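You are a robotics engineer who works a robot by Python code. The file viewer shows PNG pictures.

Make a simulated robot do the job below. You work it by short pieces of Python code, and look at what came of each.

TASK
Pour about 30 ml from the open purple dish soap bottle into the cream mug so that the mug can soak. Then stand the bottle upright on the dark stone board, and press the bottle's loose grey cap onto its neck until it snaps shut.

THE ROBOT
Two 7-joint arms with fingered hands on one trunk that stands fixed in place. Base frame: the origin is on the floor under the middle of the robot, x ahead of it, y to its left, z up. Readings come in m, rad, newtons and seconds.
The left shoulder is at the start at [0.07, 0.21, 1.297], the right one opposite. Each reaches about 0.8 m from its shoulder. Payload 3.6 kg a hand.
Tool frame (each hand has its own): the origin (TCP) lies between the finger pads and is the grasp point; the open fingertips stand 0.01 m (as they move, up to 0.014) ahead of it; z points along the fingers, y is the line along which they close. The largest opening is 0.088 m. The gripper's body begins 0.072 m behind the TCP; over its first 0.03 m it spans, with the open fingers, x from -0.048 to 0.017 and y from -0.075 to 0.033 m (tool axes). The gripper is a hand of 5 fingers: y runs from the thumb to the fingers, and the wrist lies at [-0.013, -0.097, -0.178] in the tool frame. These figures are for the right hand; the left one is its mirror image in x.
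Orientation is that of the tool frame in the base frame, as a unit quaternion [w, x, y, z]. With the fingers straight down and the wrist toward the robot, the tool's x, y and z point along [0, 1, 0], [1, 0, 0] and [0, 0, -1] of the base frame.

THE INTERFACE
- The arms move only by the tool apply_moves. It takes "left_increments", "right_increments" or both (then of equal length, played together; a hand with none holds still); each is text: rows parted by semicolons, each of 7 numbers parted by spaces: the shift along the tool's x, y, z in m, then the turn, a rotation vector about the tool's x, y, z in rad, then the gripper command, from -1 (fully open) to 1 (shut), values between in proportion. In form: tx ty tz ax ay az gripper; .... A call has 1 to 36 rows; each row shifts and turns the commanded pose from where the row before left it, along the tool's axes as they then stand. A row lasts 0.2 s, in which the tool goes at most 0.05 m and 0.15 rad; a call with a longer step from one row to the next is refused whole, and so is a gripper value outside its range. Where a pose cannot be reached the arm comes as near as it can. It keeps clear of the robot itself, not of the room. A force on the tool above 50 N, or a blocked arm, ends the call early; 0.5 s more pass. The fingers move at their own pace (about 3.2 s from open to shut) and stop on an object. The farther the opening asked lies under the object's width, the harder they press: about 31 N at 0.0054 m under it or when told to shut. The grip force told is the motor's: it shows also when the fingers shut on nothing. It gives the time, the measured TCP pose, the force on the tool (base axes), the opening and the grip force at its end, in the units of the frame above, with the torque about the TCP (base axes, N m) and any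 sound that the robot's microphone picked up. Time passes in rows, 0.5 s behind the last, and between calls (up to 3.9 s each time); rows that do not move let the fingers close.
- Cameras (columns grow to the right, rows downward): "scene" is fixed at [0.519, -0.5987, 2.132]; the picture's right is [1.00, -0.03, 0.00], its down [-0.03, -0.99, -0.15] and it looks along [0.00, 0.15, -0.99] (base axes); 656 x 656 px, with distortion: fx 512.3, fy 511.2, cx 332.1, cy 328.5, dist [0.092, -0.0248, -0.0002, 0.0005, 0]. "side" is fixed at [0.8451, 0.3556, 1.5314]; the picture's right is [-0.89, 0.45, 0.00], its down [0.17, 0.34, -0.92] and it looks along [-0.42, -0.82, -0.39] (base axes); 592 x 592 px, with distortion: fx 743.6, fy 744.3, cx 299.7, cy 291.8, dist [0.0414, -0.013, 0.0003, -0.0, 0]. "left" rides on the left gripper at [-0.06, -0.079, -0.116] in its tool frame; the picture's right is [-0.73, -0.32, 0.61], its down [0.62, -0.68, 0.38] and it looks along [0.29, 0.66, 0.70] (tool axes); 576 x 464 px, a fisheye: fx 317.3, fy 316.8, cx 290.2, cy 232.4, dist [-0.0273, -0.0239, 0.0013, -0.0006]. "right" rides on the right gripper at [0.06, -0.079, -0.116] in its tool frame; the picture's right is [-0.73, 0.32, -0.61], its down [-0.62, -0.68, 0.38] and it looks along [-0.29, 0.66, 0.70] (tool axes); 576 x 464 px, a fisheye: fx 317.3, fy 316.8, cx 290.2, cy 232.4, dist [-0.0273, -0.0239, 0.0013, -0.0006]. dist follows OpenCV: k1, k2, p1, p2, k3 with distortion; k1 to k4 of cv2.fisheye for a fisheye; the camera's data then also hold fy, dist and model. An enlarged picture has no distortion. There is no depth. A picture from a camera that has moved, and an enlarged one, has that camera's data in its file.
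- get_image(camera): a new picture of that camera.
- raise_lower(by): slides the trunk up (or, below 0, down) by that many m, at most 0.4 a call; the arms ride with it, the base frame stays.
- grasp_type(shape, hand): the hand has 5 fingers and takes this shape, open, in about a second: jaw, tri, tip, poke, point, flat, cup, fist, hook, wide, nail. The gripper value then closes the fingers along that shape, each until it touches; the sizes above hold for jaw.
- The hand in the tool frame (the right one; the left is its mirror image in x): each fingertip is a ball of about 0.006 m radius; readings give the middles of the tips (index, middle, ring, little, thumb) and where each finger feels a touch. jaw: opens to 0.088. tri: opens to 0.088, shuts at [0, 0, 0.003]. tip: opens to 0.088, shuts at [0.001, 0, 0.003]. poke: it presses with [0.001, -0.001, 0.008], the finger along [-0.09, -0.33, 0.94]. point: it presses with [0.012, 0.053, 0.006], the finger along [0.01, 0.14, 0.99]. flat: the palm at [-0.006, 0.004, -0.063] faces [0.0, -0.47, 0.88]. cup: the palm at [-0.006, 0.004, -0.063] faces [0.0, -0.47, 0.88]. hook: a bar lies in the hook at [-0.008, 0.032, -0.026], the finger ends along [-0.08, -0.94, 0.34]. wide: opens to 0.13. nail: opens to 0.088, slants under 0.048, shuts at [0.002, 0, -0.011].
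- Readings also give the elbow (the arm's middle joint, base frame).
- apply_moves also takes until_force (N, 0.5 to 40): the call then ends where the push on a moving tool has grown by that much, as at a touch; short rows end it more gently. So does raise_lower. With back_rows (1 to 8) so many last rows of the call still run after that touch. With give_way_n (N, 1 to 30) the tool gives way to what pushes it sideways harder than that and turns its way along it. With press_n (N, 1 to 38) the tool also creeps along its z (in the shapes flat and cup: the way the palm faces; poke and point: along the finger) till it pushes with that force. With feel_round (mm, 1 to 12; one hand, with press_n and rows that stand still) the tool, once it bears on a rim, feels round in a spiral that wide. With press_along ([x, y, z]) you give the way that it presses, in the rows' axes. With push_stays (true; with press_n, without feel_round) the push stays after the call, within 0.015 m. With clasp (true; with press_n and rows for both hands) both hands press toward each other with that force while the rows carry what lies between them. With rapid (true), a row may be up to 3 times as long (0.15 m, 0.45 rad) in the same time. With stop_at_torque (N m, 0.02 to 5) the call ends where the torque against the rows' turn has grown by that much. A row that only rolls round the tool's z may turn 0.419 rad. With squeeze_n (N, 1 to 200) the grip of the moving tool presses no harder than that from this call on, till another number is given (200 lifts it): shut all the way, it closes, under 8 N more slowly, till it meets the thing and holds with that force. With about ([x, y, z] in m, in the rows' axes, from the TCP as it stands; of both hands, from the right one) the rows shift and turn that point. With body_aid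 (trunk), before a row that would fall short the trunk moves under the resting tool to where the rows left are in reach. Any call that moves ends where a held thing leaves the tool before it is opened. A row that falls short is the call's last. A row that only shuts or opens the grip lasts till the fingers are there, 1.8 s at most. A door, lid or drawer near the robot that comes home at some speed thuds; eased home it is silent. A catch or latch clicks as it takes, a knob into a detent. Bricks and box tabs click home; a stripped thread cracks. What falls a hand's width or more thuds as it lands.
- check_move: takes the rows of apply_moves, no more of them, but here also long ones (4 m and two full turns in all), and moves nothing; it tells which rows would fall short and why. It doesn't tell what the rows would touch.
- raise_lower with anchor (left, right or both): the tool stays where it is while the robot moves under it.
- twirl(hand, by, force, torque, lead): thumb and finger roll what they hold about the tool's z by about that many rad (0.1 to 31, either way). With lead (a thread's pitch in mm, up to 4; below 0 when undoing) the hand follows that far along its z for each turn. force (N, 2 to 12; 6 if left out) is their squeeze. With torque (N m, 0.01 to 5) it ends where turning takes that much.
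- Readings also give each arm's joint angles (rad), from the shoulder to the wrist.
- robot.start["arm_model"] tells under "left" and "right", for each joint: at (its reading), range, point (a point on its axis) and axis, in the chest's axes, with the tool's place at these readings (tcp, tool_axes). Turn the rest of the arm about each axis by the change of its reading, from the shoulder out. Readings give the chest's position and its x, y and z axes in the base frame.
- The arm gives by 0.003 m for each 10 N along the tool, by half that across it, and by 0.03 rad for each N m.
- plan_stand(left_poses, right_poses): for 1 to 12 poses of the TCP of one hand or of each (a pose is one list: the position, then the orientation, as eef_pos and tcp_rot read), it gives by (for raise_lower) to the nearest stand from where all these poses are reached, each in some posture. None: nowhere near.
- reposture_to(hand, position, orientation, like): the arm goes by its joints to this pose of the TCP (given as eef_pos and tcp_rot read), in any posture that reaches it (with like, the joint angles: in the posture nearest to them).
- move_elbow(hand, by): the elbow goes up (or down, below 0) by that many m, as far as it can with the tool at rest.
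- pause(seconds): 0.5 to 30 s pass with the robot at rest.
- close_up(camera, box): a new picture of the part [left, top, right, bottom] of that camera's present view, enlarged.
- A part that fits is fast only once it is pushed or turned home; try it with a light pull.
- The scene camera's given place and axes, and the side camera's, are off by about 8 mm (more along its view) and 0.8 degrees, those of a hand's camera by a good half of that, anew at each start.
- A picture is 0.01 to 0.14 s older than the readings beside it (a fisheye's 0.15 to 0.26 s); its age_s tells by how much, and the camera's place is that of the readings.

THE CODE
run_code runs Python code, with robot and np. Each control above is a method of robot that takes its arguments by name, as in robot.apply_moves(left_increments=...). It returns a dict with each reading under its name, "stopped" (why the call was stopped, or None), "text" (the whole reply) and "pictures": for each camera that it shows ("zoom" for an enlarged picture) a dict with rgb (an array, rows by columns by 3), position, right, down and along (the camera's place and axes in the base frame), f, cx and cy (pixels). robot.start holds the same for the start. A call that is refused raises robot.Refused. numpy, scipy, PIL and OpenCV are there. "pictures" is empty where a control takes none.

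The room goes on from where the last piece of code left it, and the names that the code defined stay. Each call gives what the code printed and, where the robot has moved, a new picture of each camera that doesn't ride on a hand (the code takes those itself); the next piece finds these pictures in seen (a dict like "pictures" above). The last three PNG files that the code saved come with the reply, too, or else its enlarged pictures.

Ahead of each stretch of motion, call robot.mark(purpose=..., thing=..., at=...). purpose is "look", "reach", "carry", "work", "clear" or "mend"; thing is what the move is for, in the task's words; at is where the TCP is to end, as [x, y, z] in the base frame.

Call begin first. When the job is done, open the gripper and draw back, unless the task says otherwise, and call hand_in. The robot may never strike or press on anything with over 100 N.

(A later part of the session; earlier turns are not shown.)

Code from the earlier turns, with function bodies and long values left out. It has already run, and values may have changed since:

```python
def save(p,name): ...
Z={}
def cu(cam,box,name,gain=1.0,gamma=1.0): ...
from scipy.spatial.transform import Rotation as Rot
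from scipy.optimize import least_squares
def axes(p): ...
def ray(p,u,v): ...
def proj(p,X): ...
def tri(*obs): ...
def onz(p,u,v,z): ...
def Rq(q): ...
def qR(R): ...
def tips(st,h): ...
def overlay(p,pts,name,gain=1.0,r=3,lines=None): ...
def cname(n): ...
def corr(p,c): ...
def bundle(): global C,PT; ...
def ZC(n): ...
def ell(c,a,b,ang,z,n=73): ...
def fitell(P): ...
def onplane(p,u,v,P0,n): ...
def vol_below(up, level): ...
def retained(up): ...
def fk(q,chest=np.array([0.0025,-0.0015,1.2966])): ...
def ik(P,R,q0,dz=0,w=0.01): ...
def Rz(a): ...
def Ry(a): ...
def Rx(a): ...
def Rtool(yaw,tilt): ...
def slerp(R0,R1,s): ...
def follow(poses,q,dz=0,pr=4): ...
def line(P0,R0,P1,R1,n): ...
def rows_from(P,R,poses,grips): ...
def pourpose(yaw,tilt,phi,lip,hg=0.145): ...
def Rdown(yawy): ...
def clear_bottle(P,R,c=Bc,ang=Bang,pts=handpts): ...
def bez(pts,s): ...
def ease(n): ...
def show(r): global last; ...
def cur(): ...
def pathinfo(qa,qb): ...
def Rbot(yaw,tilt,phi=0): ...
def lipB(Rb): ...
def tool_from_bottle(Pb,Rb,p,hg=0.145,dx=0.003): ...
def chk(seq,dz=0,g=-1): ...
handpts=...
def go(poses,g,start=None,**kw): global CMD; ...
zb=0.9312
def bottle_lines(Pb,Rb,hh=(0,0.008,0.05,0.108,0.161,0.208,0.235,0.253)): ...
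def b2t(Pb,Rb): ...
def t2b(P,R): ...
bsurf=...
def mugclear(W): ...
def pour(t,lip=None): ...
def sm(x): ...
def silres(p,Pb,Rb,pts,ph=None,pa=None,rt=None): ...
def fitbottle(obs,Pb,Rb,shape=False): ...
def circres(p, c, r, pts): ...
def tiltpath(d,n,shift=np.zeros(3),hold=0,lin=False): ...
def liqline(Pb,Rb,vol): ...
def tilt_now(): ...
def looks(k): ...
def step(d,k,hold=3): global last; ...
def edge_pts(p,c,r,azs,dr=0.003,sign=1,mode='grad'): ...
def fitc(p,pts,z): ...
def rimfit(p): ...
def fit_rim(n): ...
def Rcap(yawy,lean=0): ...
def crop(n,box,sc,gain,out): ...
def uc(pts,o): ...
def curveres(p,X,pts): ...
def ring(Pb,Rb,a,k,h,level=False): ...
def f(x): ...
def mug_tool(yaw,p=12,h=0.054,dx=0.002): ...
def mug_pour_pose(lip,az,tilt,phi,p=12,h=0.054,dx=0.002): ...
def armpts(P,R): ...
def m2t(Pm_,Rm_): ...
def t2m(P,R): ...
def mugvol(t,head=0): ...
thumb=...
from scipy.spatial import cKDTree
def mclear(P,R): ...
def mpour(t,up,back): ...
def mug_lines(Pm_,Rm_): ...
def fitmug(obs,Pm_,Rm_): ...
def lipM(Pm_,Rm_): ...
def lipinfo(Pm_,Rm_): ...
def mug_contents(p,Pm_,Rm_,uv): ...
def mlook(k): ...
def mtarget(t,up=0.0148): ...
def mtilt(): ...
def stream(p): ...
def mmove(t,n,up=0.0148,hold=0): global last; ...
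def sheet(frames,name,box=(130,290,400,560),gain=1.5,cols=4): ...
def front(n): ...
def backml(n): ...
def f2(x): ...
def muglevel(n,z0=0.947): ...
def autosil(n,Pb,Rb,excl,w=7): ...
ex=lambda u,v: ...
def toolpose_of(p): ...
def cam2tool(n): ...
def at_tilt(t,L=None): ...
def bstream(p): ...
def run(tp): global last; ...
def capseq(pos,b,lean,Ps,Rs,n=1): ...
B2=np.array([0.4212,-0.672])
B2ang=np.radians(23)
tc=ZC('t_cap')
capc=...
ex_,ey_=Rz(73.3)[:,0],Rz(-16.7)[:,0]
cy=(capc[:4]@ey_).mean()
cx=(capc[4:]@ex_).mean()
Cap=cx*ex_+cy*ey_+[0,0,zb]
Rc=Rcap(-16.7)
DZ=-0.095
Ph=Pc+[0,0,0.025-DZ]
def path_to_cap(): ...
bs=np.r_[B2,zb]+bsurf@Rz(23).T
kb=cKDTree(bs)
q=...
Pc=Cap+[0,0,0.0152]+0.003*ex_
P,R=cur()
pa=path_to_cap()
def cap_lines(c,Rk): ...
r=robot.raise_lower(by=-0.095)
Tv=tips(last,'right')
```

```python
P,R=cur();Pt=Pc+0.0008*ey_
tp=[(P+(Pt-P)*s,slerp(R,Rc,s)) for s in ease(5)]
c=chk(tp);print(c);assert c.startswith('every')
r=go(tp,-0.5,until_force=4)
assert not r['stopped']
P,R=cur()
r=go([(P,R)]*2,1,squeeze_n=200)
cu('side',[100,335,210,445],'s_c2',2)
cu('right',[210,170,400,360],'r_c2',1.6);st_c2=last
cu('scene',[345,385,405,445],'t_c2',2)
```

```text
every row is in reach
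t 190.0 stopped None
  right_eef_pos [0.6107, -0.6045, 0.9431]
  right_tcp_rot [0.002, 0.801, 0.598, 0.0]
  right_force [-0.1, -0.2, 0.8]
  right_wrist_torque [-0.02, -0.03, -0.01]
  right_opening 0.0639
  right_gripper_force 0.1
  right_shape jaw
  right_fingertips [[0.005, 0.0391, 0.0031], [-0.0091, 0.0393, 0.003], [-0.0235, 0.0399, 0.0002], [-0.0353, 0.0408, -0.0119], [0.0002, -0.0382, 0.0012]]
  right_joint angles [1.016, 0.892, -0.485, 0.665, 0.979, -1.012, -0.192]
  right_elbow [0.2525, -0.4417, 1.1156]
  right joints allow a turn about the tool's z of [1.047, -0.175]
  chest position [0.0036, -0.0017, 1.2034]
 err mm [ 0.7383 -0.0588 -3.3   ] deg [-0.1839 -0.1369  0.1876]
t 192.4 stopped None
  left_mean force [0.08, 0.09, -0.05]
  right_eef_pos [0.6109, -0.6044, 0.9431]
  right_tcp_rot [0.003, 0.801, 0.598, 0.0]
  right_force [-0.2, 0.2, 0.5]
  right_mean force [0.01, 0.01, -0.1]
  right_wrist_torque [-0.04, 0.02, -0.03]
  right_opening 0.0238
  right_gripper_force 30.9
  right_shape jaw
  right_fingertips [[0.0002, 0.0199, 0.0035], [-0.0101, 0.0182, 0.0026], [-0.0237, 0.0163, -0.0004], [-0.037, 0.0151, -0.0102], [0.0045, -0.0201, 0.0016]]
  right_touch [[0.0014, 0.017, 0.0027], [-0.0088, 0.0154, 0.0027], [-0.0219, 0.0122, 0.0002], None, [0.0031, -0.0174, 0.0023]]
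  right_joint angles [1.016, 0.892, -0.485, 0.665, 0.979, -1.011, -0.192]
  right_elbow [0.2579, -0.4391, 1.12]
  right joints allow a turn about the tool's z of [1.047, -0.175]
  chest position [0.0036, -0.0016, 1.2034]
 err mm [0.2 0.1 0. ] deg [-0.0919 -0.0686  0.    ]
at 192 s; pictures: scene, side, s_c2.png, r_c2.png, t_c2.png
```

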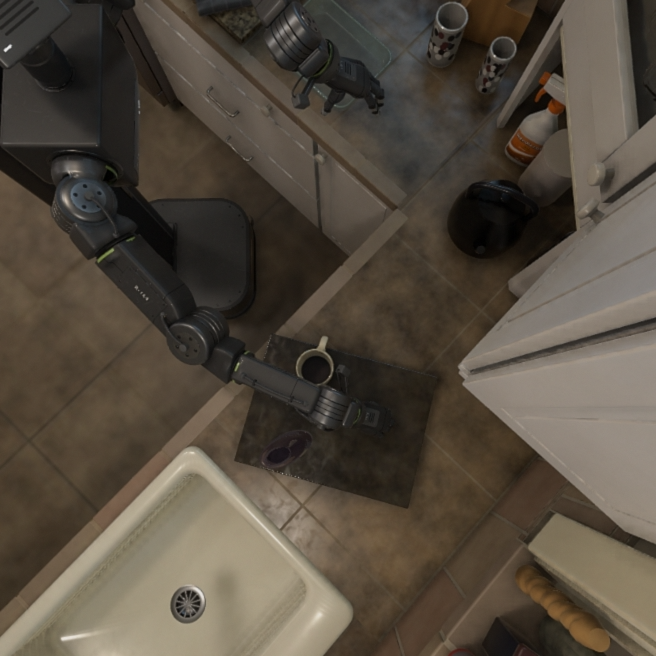

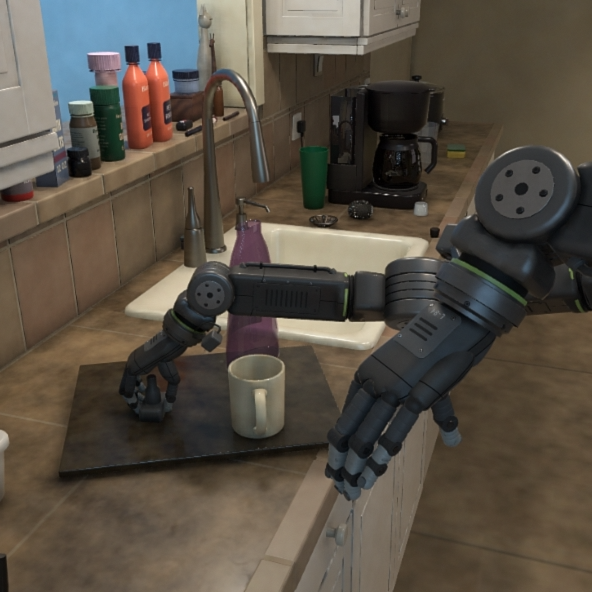

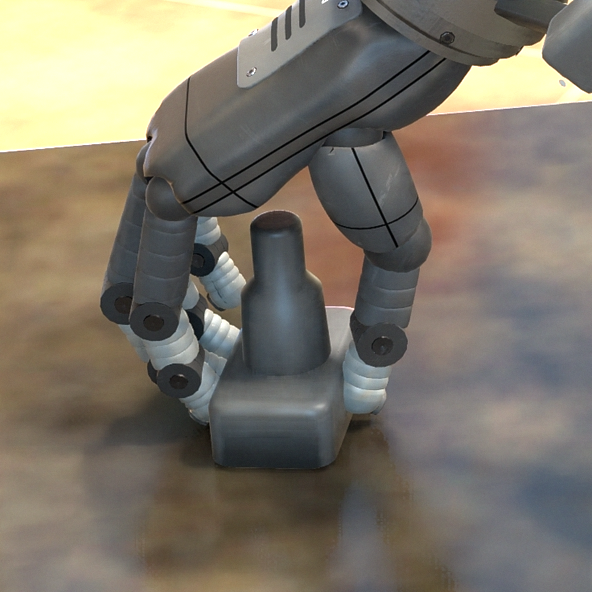

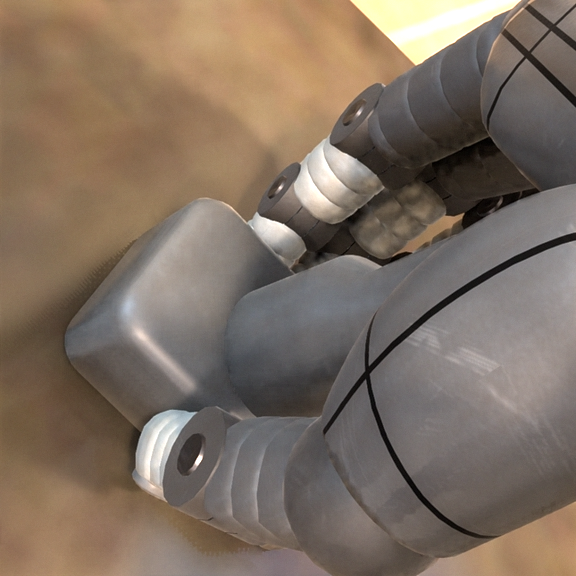

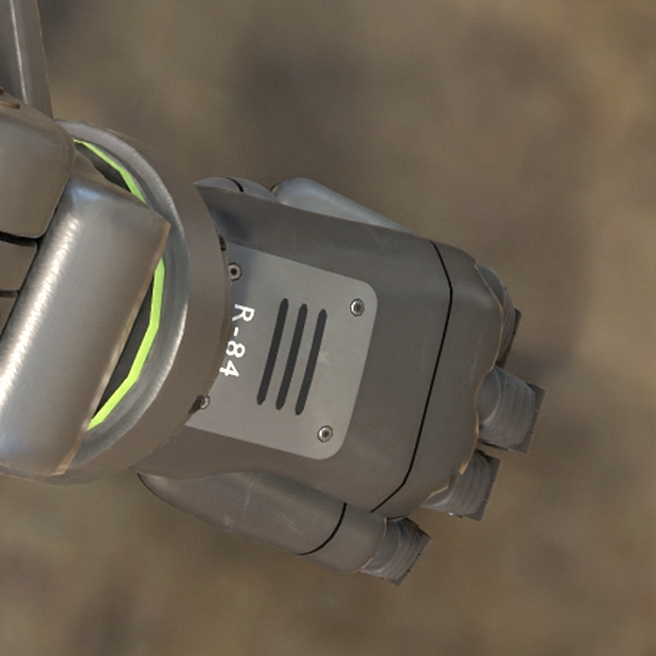

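```python
tn=ZC('t_neck3');sn=ZC('s_neck3')
o1=[(147,420),(165,378),(205,337),(260,308),(310,299),(355,307),(379,340),(370,380),(330,422),(275,452),(215,466),(170,456)]
o2=[(179,263),(200,240),(270,216),(340,208),(380,213),(390,222)]
s=least_squares(lambda x:np.r_[curveres(tn,ell(x,x[4],x[5],x[3],x[2],145),o1),curveres(sn,ell(x,x[4],x[5],x[3],x[2],145),o2)],np.r_[B2,1.184,B2ang,0.0233,0.0128],x_scale=0.001);print(s.x,np.degrees(s.x[3]),np.round(s.fun,2))
N2=s.x[:3].copy();N2ang=np.degrees(s.x[3])
P,R=cur();HC_t=R.T@(Cap-P);HC_R=R.T@Rz(61.7);print(HC_t)
def c2t(Pk,Rk): R=Rk@HC_R.T;return Pk-R@HC_t,R
def t2c(P,R): return P+R@HC_t,R@HC_R
Pn_,Rn_=c2t(N2+[0,0,0.016],Rz(N2ang))
robot.mark(purpose='carry',thing='grey cap, to the bottle neck',at=[float(v) for v in Pn_])
r=robot.raise_lower(by=0.18);show(r)
P,R=cur()
tp=[(bez([P,P+[-0.02,-0.005,0.09],Pn_+[0.06,0.02,0.035],Pn_],s),slerp(R,Rn_,s)) for s in ease(15)]
capsurf=np.vstack([L for L in cap_lines(np.zeros(3),np.eye(3))])
print([round(float(kb.query(np.vstack([t2c(a,b)[0]+capsurf@t2c(a,b)[1].T,a+handpts*[1,0.6,1]@b.T]))[0].min()),3) for a,b in tp])
c=chk(tp+[(Pn_-[0,0,0.04],Rn_)],g=1);print(c);assert c.startswith('every')
r=go(tp,1)
def caplook(k):
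    Pk,Rk=t2c(*cur());ls=cap_lines(Pk,Rk)+[ell(N2,0.0233,0.0128,np.radians(N2ang),N2[2])]
    cu('side',[200,160,298,258],f's_k{k}',2)
    cu('right',[200,190,380,370],f'r_k{k}',1.6)
    cu('scene',[240,405,330,495],f't_k{k}',2)
caplook(0)
```

```text
[ 0.4199 -0.6713  1.1839  0.4041  0.0235  0.0129] 23.154244651891535 [ 0.09 -0.42 -0.03  0.23  0.06 -0.09 -0.47 -0.17 -0.24 -0.22  0.13  0.01  0.8   0.29  0.19 -0.06 -0.15  0.27]
[-0.0033 -0.0018  0.0119]
t 195.2 stopped None
  right_eef_pos [0.611, -0.6052, 1.1232]
  right_tcp_rot [0.003, 0.801, 0.598, 0.0]
  right_force [-0.3, -0.6, -0.2]
  right_wrist_torque [0.02, 0.02, -0.02]
  right_opening 0.0227
  right_gripper_force 31.2
  right_shape jaw
  right_fingertips [[-0.0002, 0.0189, 0.0027], [-0.0101, 0.0182, 0.0026], [-0.0236, 0.0173, 0.0012], [-0.037, 0.0151, -0.0102], [-0.0018, -0.0211, 0.0018]]
  right_touch [[0.0008, 0.0167, 0.0031], [-0.0096, 0.015, 0.0035], [-0.0235, 0.0136, 0.001], [-0.0353, 0.0122, -0.0053], [-0.0023, -0.0182, 0.002]]
  right_joint angles [1.014, 0.895, -0.489, 0.672, 0.981, -1.014, -0.187]
  right_elbow [0.2564, -0.4379, 1.3003]
  chest position [0.0041, -0.003, 1.3814]
[0.119, 0.118, 0.114, 0.108, 0.099, 0.087, 0.069, 0.052, 0.039, 0.031, 0.029, 0.026, 0.023, 0.021, 0.02]
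every row is in reach
t 198.9 stopped None
  right_eef_pos [0.4223, -0.6707, 1.2152]
  right_tcp_rot [0.001, 0.954, 0.299, -0.002]
  right_force [-0.1, 0.2, 0.0]
  right_wrist_torque [-0.01, 0.02, 0.0]
  right_opening 0.0225
  right_gripper_force 31.1
  right_shape jaw
  right_fingertips [[0.0047, 0.0202, 0.0038], [-0.0096, 0.0184, 0.0035], [-0.0243, 0.0176, 0.0001], [-0.0368, 0.0141, -0.0102], [0.0011, -0.0203, 0.0015]]
  right_touch [[0.0052, 0.0171, 0.003], [-0.009, 0.0153, 0.003], [-0.0242, 0.0136, -0.0009], [-0.0343, 0.0129, -0.0062], [-0.0002, -0.0183, 0.0024]]
  right_joint angles [0.438, 1.758, -0.595, 1.496, 1.223, -1.012, 0.969]
  right_elbow [0.0714, -0.514, 1.4285]
  right joints allow a turn about the tool's z of [0.349, -1.396]
  chest position [0.0023, -0.0029, 1.3812]
 err mm [-1.2425  0.146   3.3872] deg [ 0.1656  0.173  -0.1386]
at 199 s; pictures: scene, side, s_k0.png, r_k0.png, t_k0.png
```

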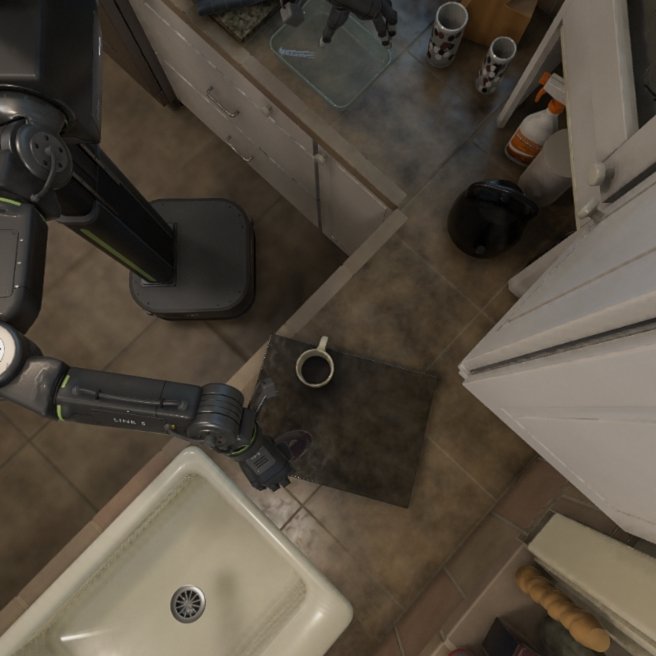

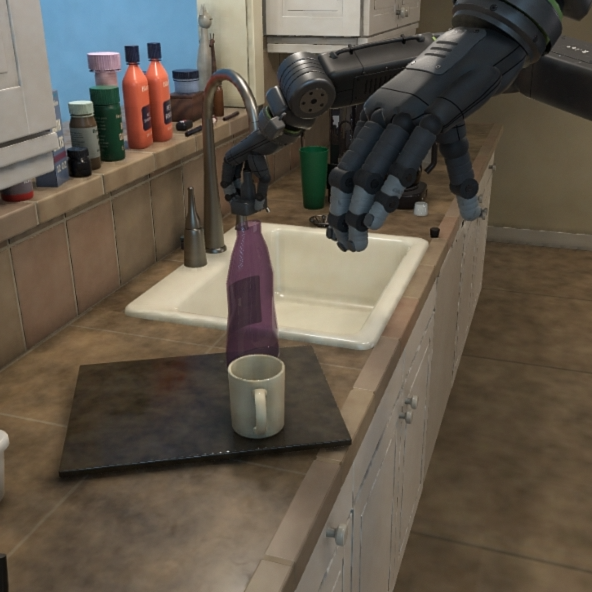

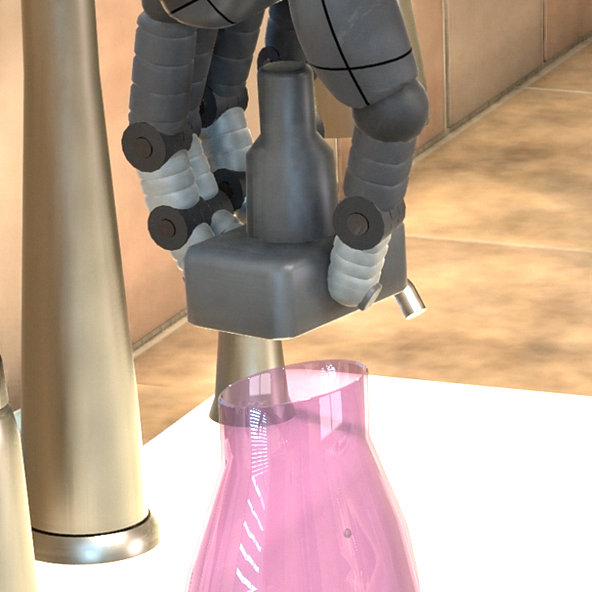

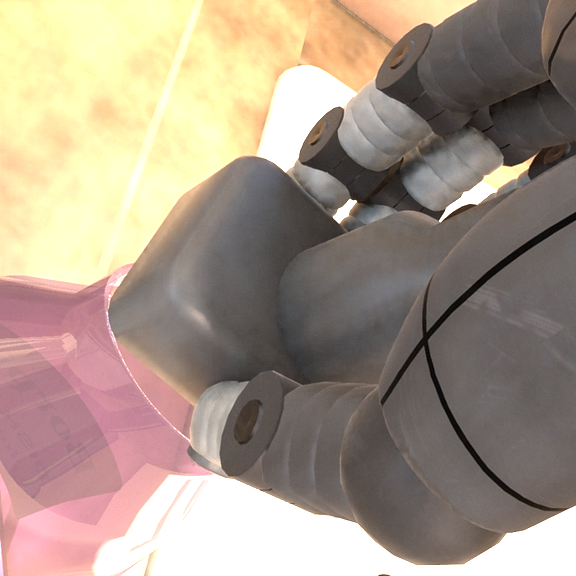

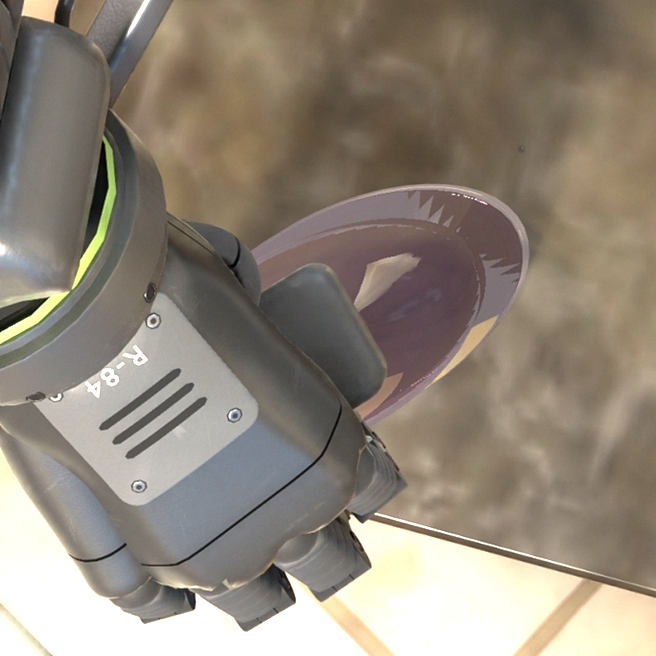

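```python
def rrect(a,b,rad,h):
    out=[]
    for sx,sy,t0 in ((1,1,0),(-1,1,90),(-1,-1,180),(1,-1,270)):
        t=np.radians(t0+np.linspace(0,90,7));out.append(np.c_[sx*(a-rad)+rad*np.cos(t),sy*(b-rad)+rad*np.sin(t),np.full(7,h)])
    return np.vstack(out)
def capparts(sh):
    a,b,rad,H,er,r1,r2,Ht=sh
    base=np.vstack([rrect(a,b,rad,0)]+[rrect(a-er*(1-np.cos(t)),b-er*(1-np.cos(t)),max(rad-er*(1-np.cos(t)),1e-4),H-er+er*np.sin(t)) for t in np.radians([0,22,45,68,90])])
    return [base,np.vstack([ell([0,0],r1,r1,0,H),ell([0,0],r1,r1,0,0.043),ell([0,0],r2,r2,0,0.048)]),np.vstack([ell([0,0],r2,r2,0,0.048),ell([0,0],r2,r2,0,Ht-0.001),ell([0,0],r2-0.001,r2-0.001,0,Ht)])]
def capres(p,Pk,Rk,ob,sh):
    parts=capparts(sh);return np.concatenate([curveres(p,Pk+parts[i]@Rk.T,pts) for i,pts in ob.items()])
ob_z2={0:[(212,300),(206,400),(208,440),(216,472),(260,474),(330,469),(358,461),(365,440),(364,360),(361,290),(345,273)],1:[(227,270),(229,330),(328,260),(335,320)],2:[(238,185),(241,230),(301,180),(305,225),(268,158)]}
ob_tc={0:[(247,200),(220,305),(192,415),(411,245),(384,350),(355,460),(285,183),(340,196),(395,211),(210,447),(265,463),(322,477),(260,185),(408,223),(195,435),(343,475)],2:[(288,328),(354,328),(321,295),(321,362)]}
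z2c=ZC('z2');tc=ZC('t_cap')
sh0=np.array([0.0282,0.0175,0.005,0.021,0.004,0.0123,0.007,0.0625])
s=least_squares(lambda x:np.r_[capres(z2c,Cap+x[8:11],Rz(73.3+x[11]*57),ob_z2,x[:8]),capres(tc,Cap+x[8:11]+np.r_[x[12:14],0],Rz(73.3+x[11]*57),ob_tc,x[:8]),(x[:8]-sh0)/0.01,x[8:11]/0.01,x[12:]/0.01],np.r_[sh0,np.zeros(6)],x_scale=0.001)
SH=s.x[:8];print(s.x,np.round(s.fun,1))
cu('side',[210,165,286,241],'s_k1',2.3);cu('scene',[262,428,312,478],'t_k1',2.3)
```

```text
[ 0.0281  0.0169  0.0057  0.0196  0.0039  0.0115  0.0067  0.0614  0.0004 -0.0014  0.0017 -0.0028  0.0001  0.0013] [-0.   0.   0.3 -0.2 -0.3  0.1 -0.1 -0.  -0.3  0.2 -0.  -0.5  0.4 -0.2  0.2  0.1  0.6  0.3  0.7  0.   0.1 -0.  -0.1  0.  -0.  -0.1 -0.4  0.   0.2
  0.3  0.2 -0.1 -0.   0.   0.2 -0.1 -0.9 -0.4  0.2 -0.5 -0.  -0.1  0.1 -0.1 -0.  -0.1 -0.  -0.1  0.  -0.1  0.2  0.   0.1]
at 199 s; pictures: s_k1.png, t_k1.png
```

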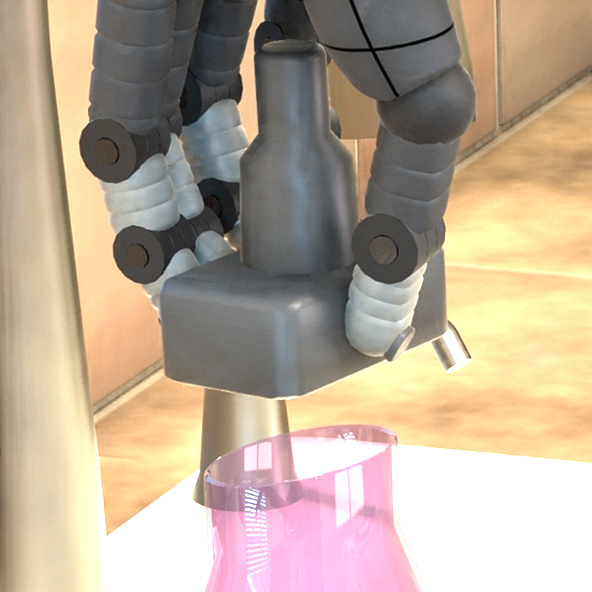

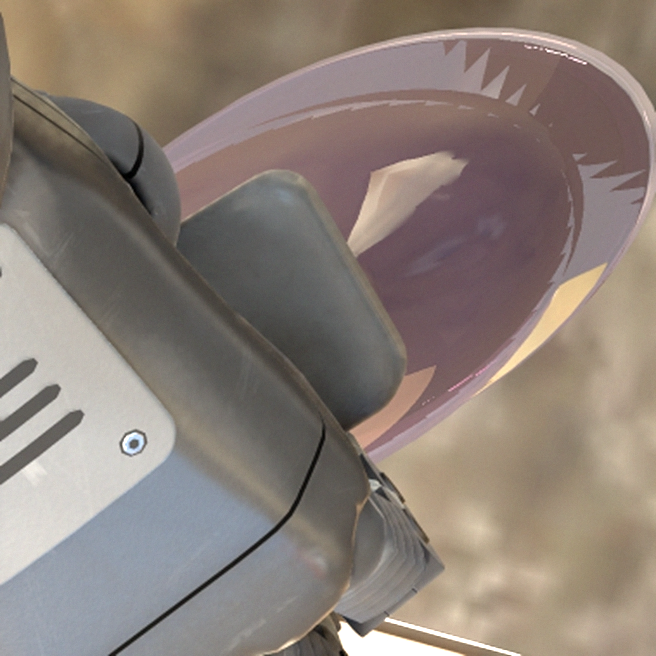

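```python
def fitcap(obs,Pk,Rk):
    ps={n:ZC(n) for n in obs}
    def un(x): return Pk+x[:3],Rot.from_rotvec(x[3:]).as_matrix()@Rk
    s=least_squares(lambda x:np.concatenate([capres(ps[n],*un(x),obs[n],SH)/0.25 for n in obs]+[x[:3]/0.01,x[3:]/0.1]),np.zeros(6),x_scale=[.001]*3+[.01]*3,loss='soft_l1')
    print('res',np.round(s.fun[:-6]*0.25,1),'sd',np.sqrt(np.diag(np.linalg.inv(s.jac.T@s.jac)))*[1e3,1e3,1e3,57,57,57]);return un(s.x)
def capinfo(Pk,Rk): print('offset mm (major,minor,up)',Rz(N2ang).T@(Pk-N2)*1000,'rot deg',np.degrees(Rot.from_matrix(Rz(N2ang).T@Rk).as_rotvec()))
obs={'s_k1':{0:[(160,295),(162,335),(165,372),(175,381),(220,390),(270,399),(295,398),(330,384),(370,365),(420,344),(443,333),(447,315),(445,270),(175,276),(205,263)],
 1:[(240,165),(241,210),(354,160),(358,205)],2:[(255,58),(257,110),(325,55),(329,110),(290,39)]},
 't_k1':{0:[(190,213),(225,193),(260,175),(285,169),(305,178),(330,217),(360,265),(390,320),(405,352),(404,380),(390,400),(360,422)]}}
Pk,Rk=fitcap(obs,*t2c(*cur()));capinfo(*t2c(*cur()));capinfo(Pk,Rk)
print('neck check',np.round(curveres(ZC('s_k1'),ell(N2,0.0235,0.0129,np.radians(N2ang),N2[2],145),[(204,476),(225,453),(290,432),(350,424),(388,429),(398,438)]),2))
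def cap_out(p,Pk,Rk):
    from scipy.spatial import ConvexHull
    out=[]
    for part in capparts(SH):
        W=Pk+part@Rk.T;v=ConvexHull(proj(p,W)).vertices;out.append(W[np.r_[v,v[0]]])
    return out
for n in ('s_k1','t_k1','r_k0'): overlay(ZC(n),None,'o_'+n,2,lines=cap_out(ZC(n),Pk,Rk)+[ell(N2,0.0235,0.0129,np.radians(N2ang),N2[2])])
```

```text
res [ 0.4  0.5  0.4 -0.1  0.2  0.3  0.  -0.3 -0.2  0.4  0.4 -0.2 -0.1  0.3  0.2 -0.4  0.  -0.4 -0.2  0.1  0.4  0.1  0.1 -0.   0.7  0.3 -0.2  0.1  0.1
 -0.2 -0.3 -0.8 -0.9 -0.3 -0.4 -0.3] sd [0.1572 0.1791 0.2326 0.615  0.3671 0.5729]
offset mm (major,minor,up) [-1.102   0.6772 19.397 ] rot deg [ 0.2203  0.094  -0.1386]
offset mm (major,minor,up) [-2.3836  0.4388 20.9392] rot deg [0.971  1.7912 8.6733]
neck check [ 0.83  0.28  0.07  0.05 -0.19  0.29]
at 199 s; pictures: o_s_k1.png, o_t_k1.png, o_r_k0.png
```

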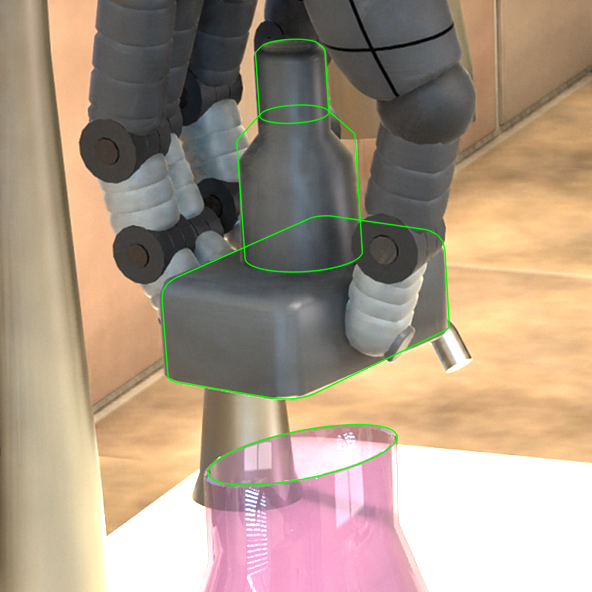

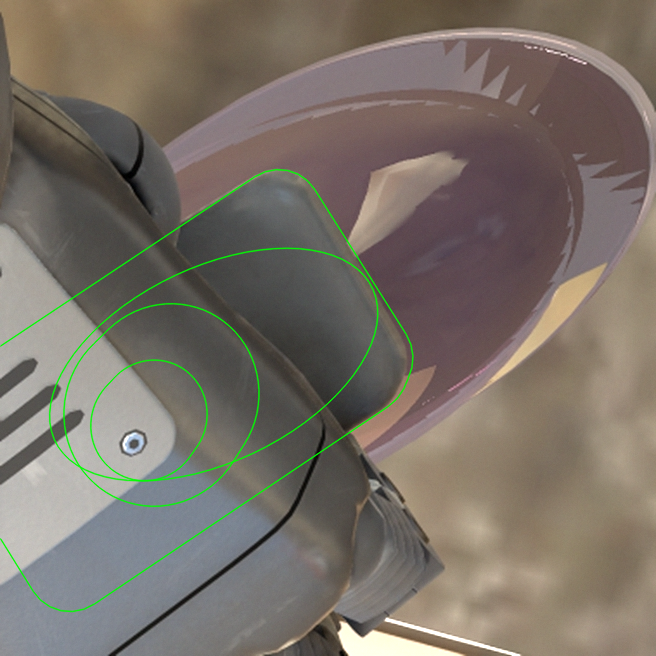

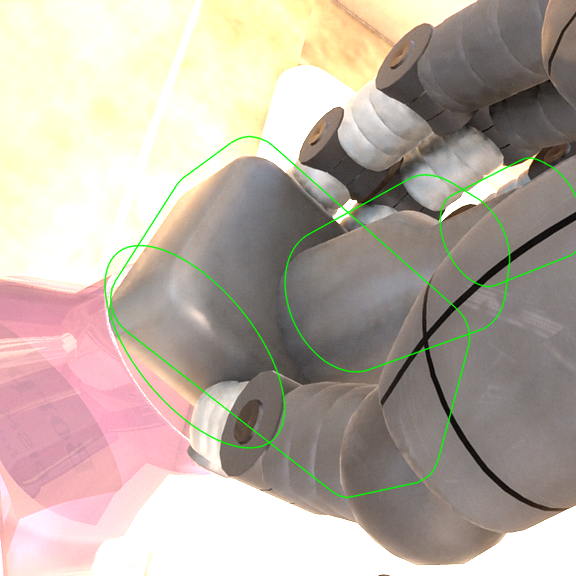

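```python
def fitcap(obs,Pk,Rk,yaw=None):
    ps={n:ZC(n) for n in obs}
    def un(x): return Pk+x[:3],Rot.from_rotvec(x[3:6]).as_matrix()@Rk
    def f(x):
        P_,R_=un(x);yw=np.degrees(np.arctan2(R_[1,0],R_[0,0]))-N2ang
        return np.concatenate([(capres(ps[n],P_,R_,obs[n],SH)-(x[6]*1000 if n[0]=='s' else x[7]*1000))/0.25 for n in obs]+[x[:3]/0.01,x[3:6]/0.1,x[6:]/0.0003,[0 if yaw is None else (yw-yaw)/0.3]])
    s=least_squares(f,np.zeros(8),x_scale=[.001]*3+[.01]*3+[.001]*2)
    print('res',np.round(s.fun[:-9]*0.25,1),s.x[6:]);return un(s.x)
Pk,Rk=fitcap(obs,Pk,Rk,yaw=5.2);capinfo(Pk,Rk)
P,R=cur();HC_t=R.T@(Pk-P);HC_R=R.T@Rk
Pt,Rt=c2t(N2+[0,0,0.0045],Rz(N2ang))
tp=[(P+(Pt-P)*s,slerp(R,Rt,min(1,s*1.2))) for s in ease(6)]
r=go(tp,1);capinfo(*t2c(*cur()))
def caplook(k):
    Pk,Rk=t2c(*cur())
    cu('side',[210,175,286,251],f's_k{k}');cu('scene',[262,428,312,478],f't_k{k}');cu('right',[200,190,380,370],f'r_k{k}',1.6)
    for n in (f's_k{k}',f't_k{k}'): overlay(ZC(n),None,n,2.2,lines=cap_out(ZC(n),Pk,Rk)+[ell(N2,0.0235,0.0129,np.radians(N2ang),N2[2])])
caplook(2)
```

```text
res [ 0.2  0.3  0.4 -0.   0.1  0.2  0.  -0.1 -0.2  0.2  0.2 -1.  -0.8  0.2  0.2 -0.3  0.2 -0.4 -0.2 -0.1  0.3  0.3  0.3 -0.   0.8  0.7  0.3  0.1 -0.3
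 -0.5 -0.2 -0.4 -0.5 -0.1 -0.3  0. ] [-0.0001 -0.0004]
offset mm (major,minor,up) [-2.0747  1.2547 21.2315] rot deg [1.1231 2.356  6.2424]
t 200.7 stopped None
  right_eef_pos [0.426, -0.6709, 1.1959]
  right_tcp_rot [0.01, 0.969, 0.246, 0.018]
  right_force [0.3, -0.2, -0.6]
  right_wrist_torque [-0.03, 0.02, 0.01]
  right_opening 0.0221
  right_gripper_force 31.0
  right_shape jaw
  right_fingertips [[0.006, 0.0192, 0.0039], [-0.0091, 0.0189, 0.003], [-0.0243, 0.0176, 0.0001], [-0.0368, 0.0141, -0.0102], [0.0001, -0.021, 0.0016]]
  right_touch [[0.0072, 0.0158, 0.0039], [-0.0093, 0.0148, 0.0024], [-0.0235, 0.0136, 0.0001], None, [0.0006, -0.0181, 0.0026]]
  right_joint angles [0.421, 1.738, -0.623, 1.518, 1.126, -1.004, 1.166]
  right_elbow [0.0773, -0.5155, 1.4209]
  right joints allow a turn about the tool's z of [0.349, -1.571]
  chest position [0.0024, -0.0029, 1.3812]
 err mm [ 1.7549  0.6219 -2.7785] deg [-0.1956  0.1121 -0.0713]
offset mm (major,minor,up) [ 1.8281 -0.1376  1.7295] rot deg [-0.1358  0.18   -0.0713]
at 201 s; pictures: scene, side, r_k2.png, s_k2.png, t_k2.png
```

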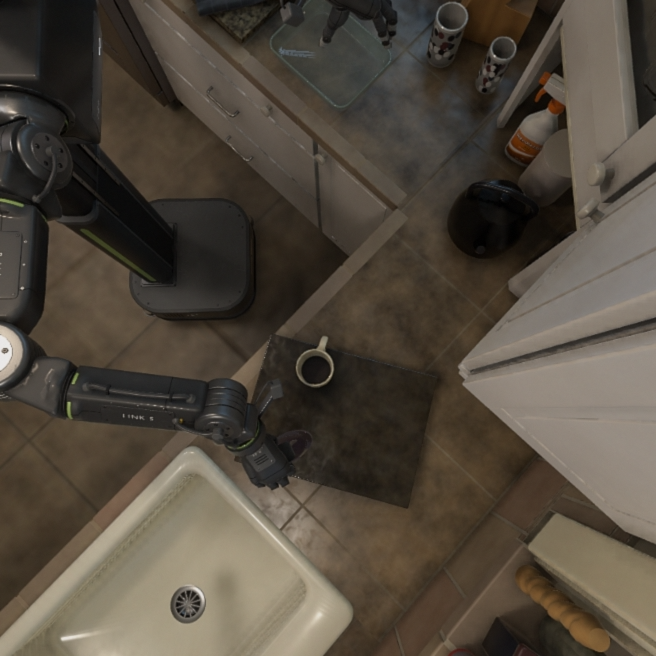

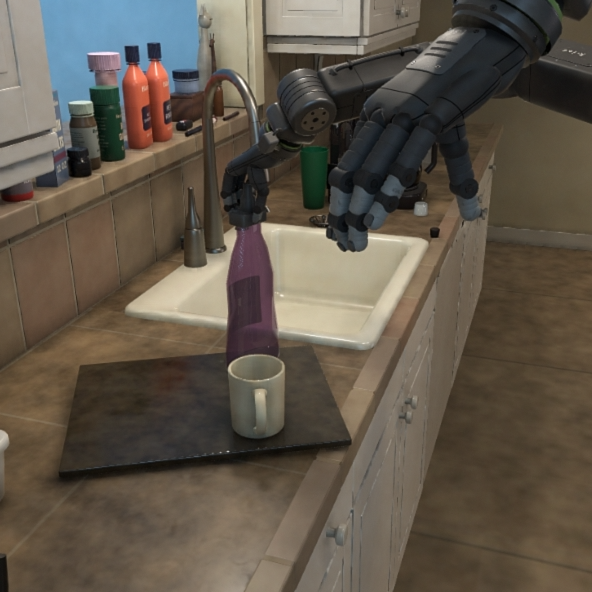

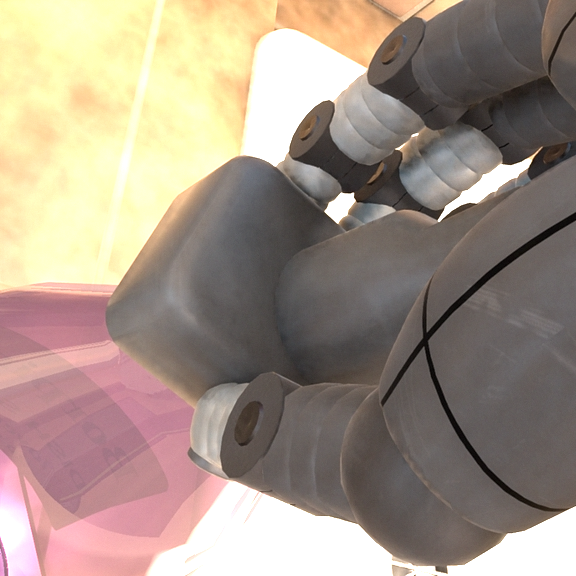

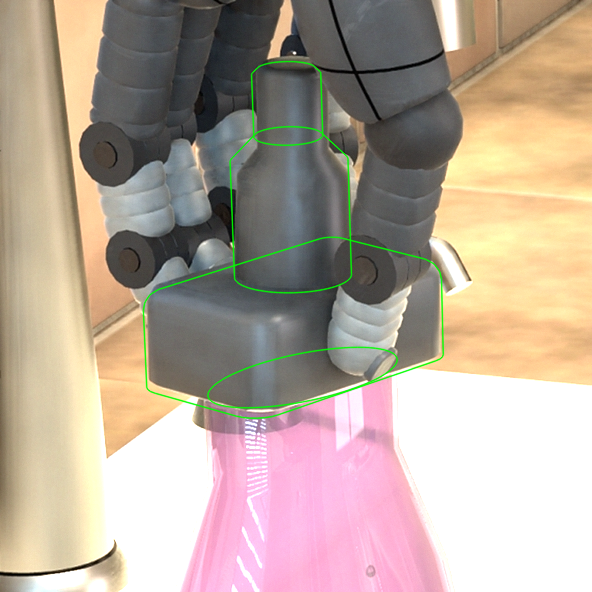

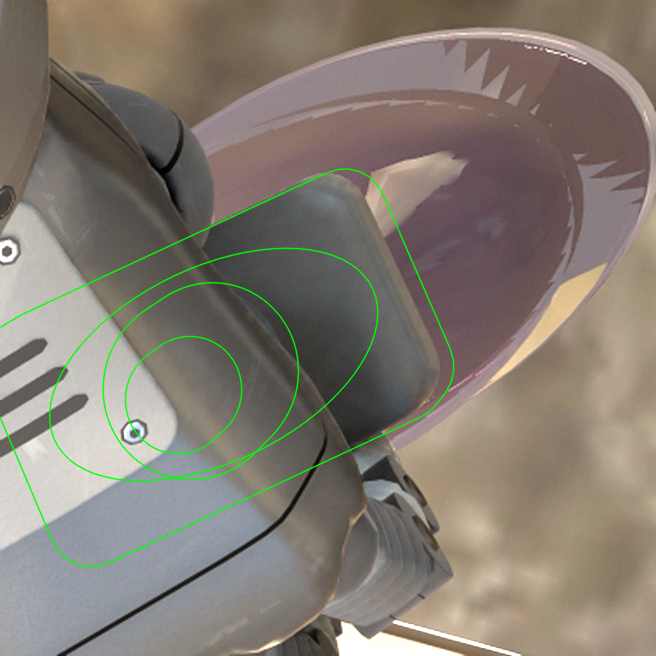

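```python
P,R=cur();Pk_,Rk_=t2c(P,R);Pk_=Pk_+Rz(N2ang)@[-0.001,0,0.0008];HC_t=R.T@(Pk_-P)
Pt=P+Rz(N2ang)@[-0.0005,0,0]
robot.mark(purpose='work',thing='press the grey cap onto the bottle neck',at=[float(v) for v in Pt-[0,0,0.019]])
r=go([(Pt-[0,0,0.0015*i],R) for i in range(1,16)],1,until_force=5);capinfo(*t2c(*cur()))
def extra(r): print([l for l in r['text'].split('\n') if not l.startswith(('left','right_','t:','chest','trunk'))])
extra(r);caplook(3)
```

```text
t 204.3 stopped stopped in row 15 (right hand): the force on the tool changed by as much as was asked; the commanded pose now lies on the row's line, as far along as the tool got
  right_eef_pos [0.4239, -0.6711, 1.1797]
  right_tcp_rot [0.009, 0.969, 0.247, 0.018]
  right_force [-0.9, -0.1, 1.7]
  right_wrist_torque [-0.01, 0.05, -0.02]
  right_opening 0.0216
  right_gripper_force 30.6
  right_shape jaw
  right_fingertips [[0.006, 0.0192, 0.0039], [-0.0091, 0.0189, 0.003], [-0.0243, 0.0176, 0.0001], [-0.0358, 0.0143, -0.01], [0.0008, -0.0213, 0.0022]]
  right_touch [[0.0074, 0.0159, 0.0042], [-0.0074, 0.0155, 0.0037], [-0.0237, 0.0138, -0.0003], [-0.0328, 0.0136, -0.0076], [0.0012, -0.0183, 0.0023]]
  right_joint angles [0.407, 1.723, -0.648, 1.511, 1.107, -0.972, 1.187]
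  right_elbow [0.0818, -0.5174, 1.4149]
  right joints allow a turn about the tool's z of [0.349, -1.571]
  chest position [0.002, -0.0028, 1.3811]
 err mm [-1.6403 -0.0034  6.3   ] deg [0.109  0.0293 0.1131]
offset mm (major,minor,up) [ -1.1824   0.5129 -13.6682] rot deg [-0.0242  0.1641  0.0419]
["right joints allow a turn about the tool's z of: [0.349, -1.571]", "stopped in row 15 (right hand): the force on the tool changed by as much as was asked; the commanded pose now lies on the row's line, as far along as the tool got"]
at 204 s; pictures: scene, side, r_k3.png, s_k3.png, t_k3.png
```

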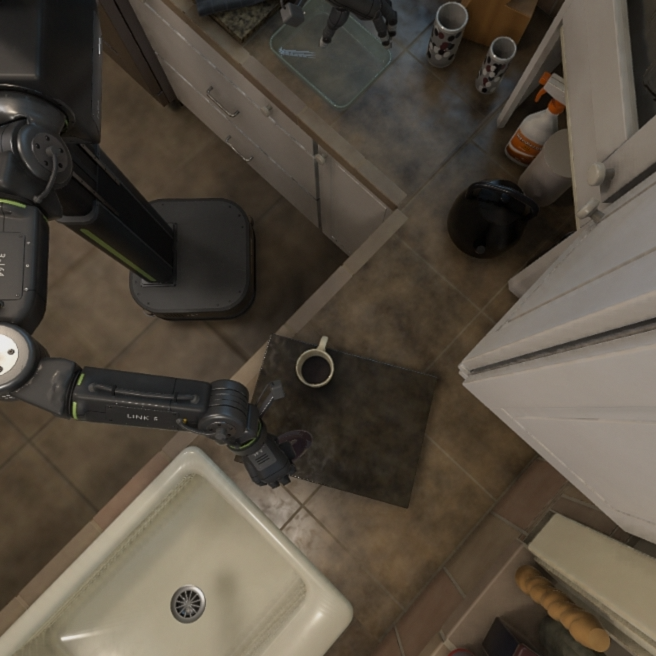

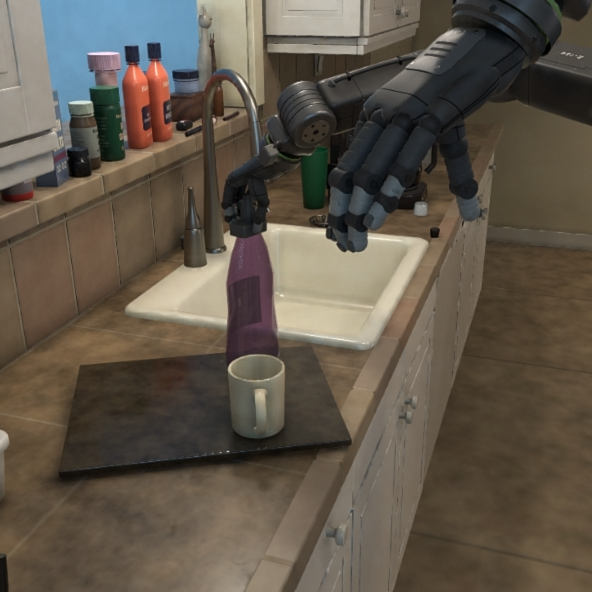

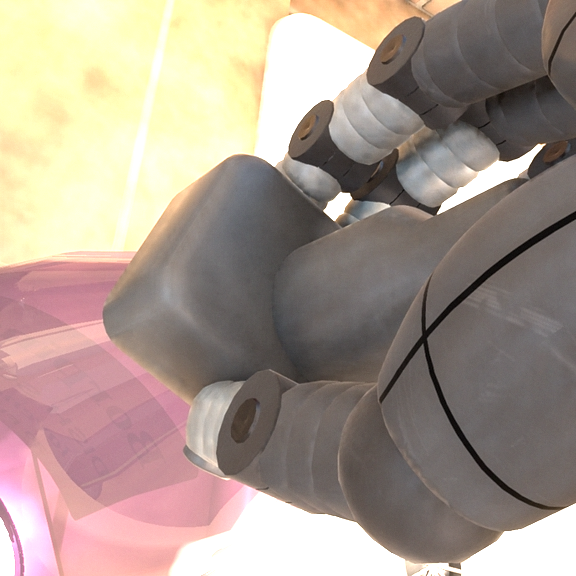

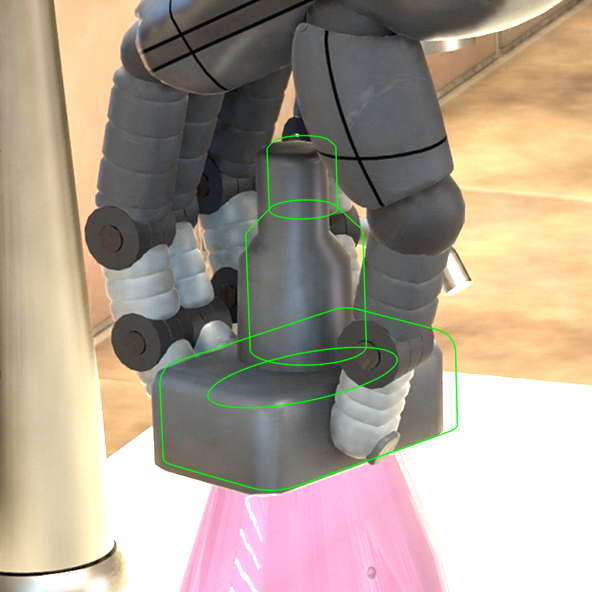

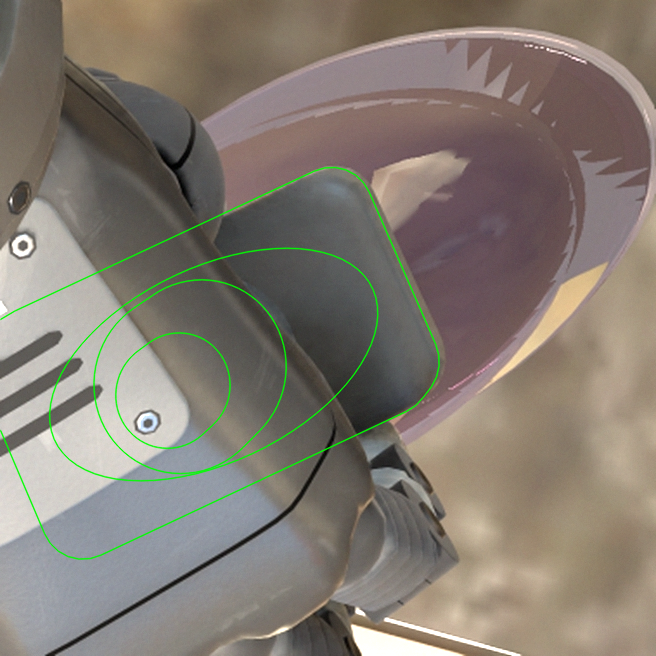

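```python
P,R=cur();P_bear=P
r=go([(P-[0,0,0.001*i],R) for i in range(1,13)],1,until_force=24);capinfo(*t2c(*cur()));extra(r);caplook(4)
```

```text
t 207.0 stopped None
  right_eef_pos [0.4239, -0.67, 1.1766]
  right_tcp_rot [0.011, 0.968, 0.249, 0.02]
  right_force [-1.1, -0.6, 19.2]
  right_wrist_torque [0.1, 0.1, 0.1]
  right_opening 0.0234
  right_gripper_force 31.5
  right_shape jaw
  right_fingertips [[0.0009, 0.0182, 0.0033], [-0.0105, 0.0173, 0.0027], [-0.0233, 0.0173, -0.0004], [-0.037, 0.0139, -0.0098], [0.0008, -0.0213, 0.0022]]
  right_touch [[0.0005, 0.0166, 0.0036], [-0.009, 0.0146, 0.002], [-0.0225, 0.0132, -0.0012], [-0.0346, 0.0119, -0.0093], [0.0004, -0.0174, 0.0018]]
  right_joint angles [0.403, 1.707, -0.648, 1.497, 1.094, -0.962, 1.185]
  right_elbow [0.0835, -0.5181, 1.4144]
  right joints allow a turn about the tool's z of [0.349, -1.571]
  chest position [0.0013, 0.0002, 1.3822]
 err mm [0.  1.1 8.9] deg [-0.1706 -0.2787  0.2483]
offset mm (major,minor,up) [ -0.7266   1.4586 -16.7932] rot deg [-0.2911 -0.025   0.2898]
["right joints allow a turn about the tool's z of: [0.349, -1.571]", 'heard: snap']
at 207 s; pictures: scene, side, r_k4.png, s_k4.png, t_k4.png
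```

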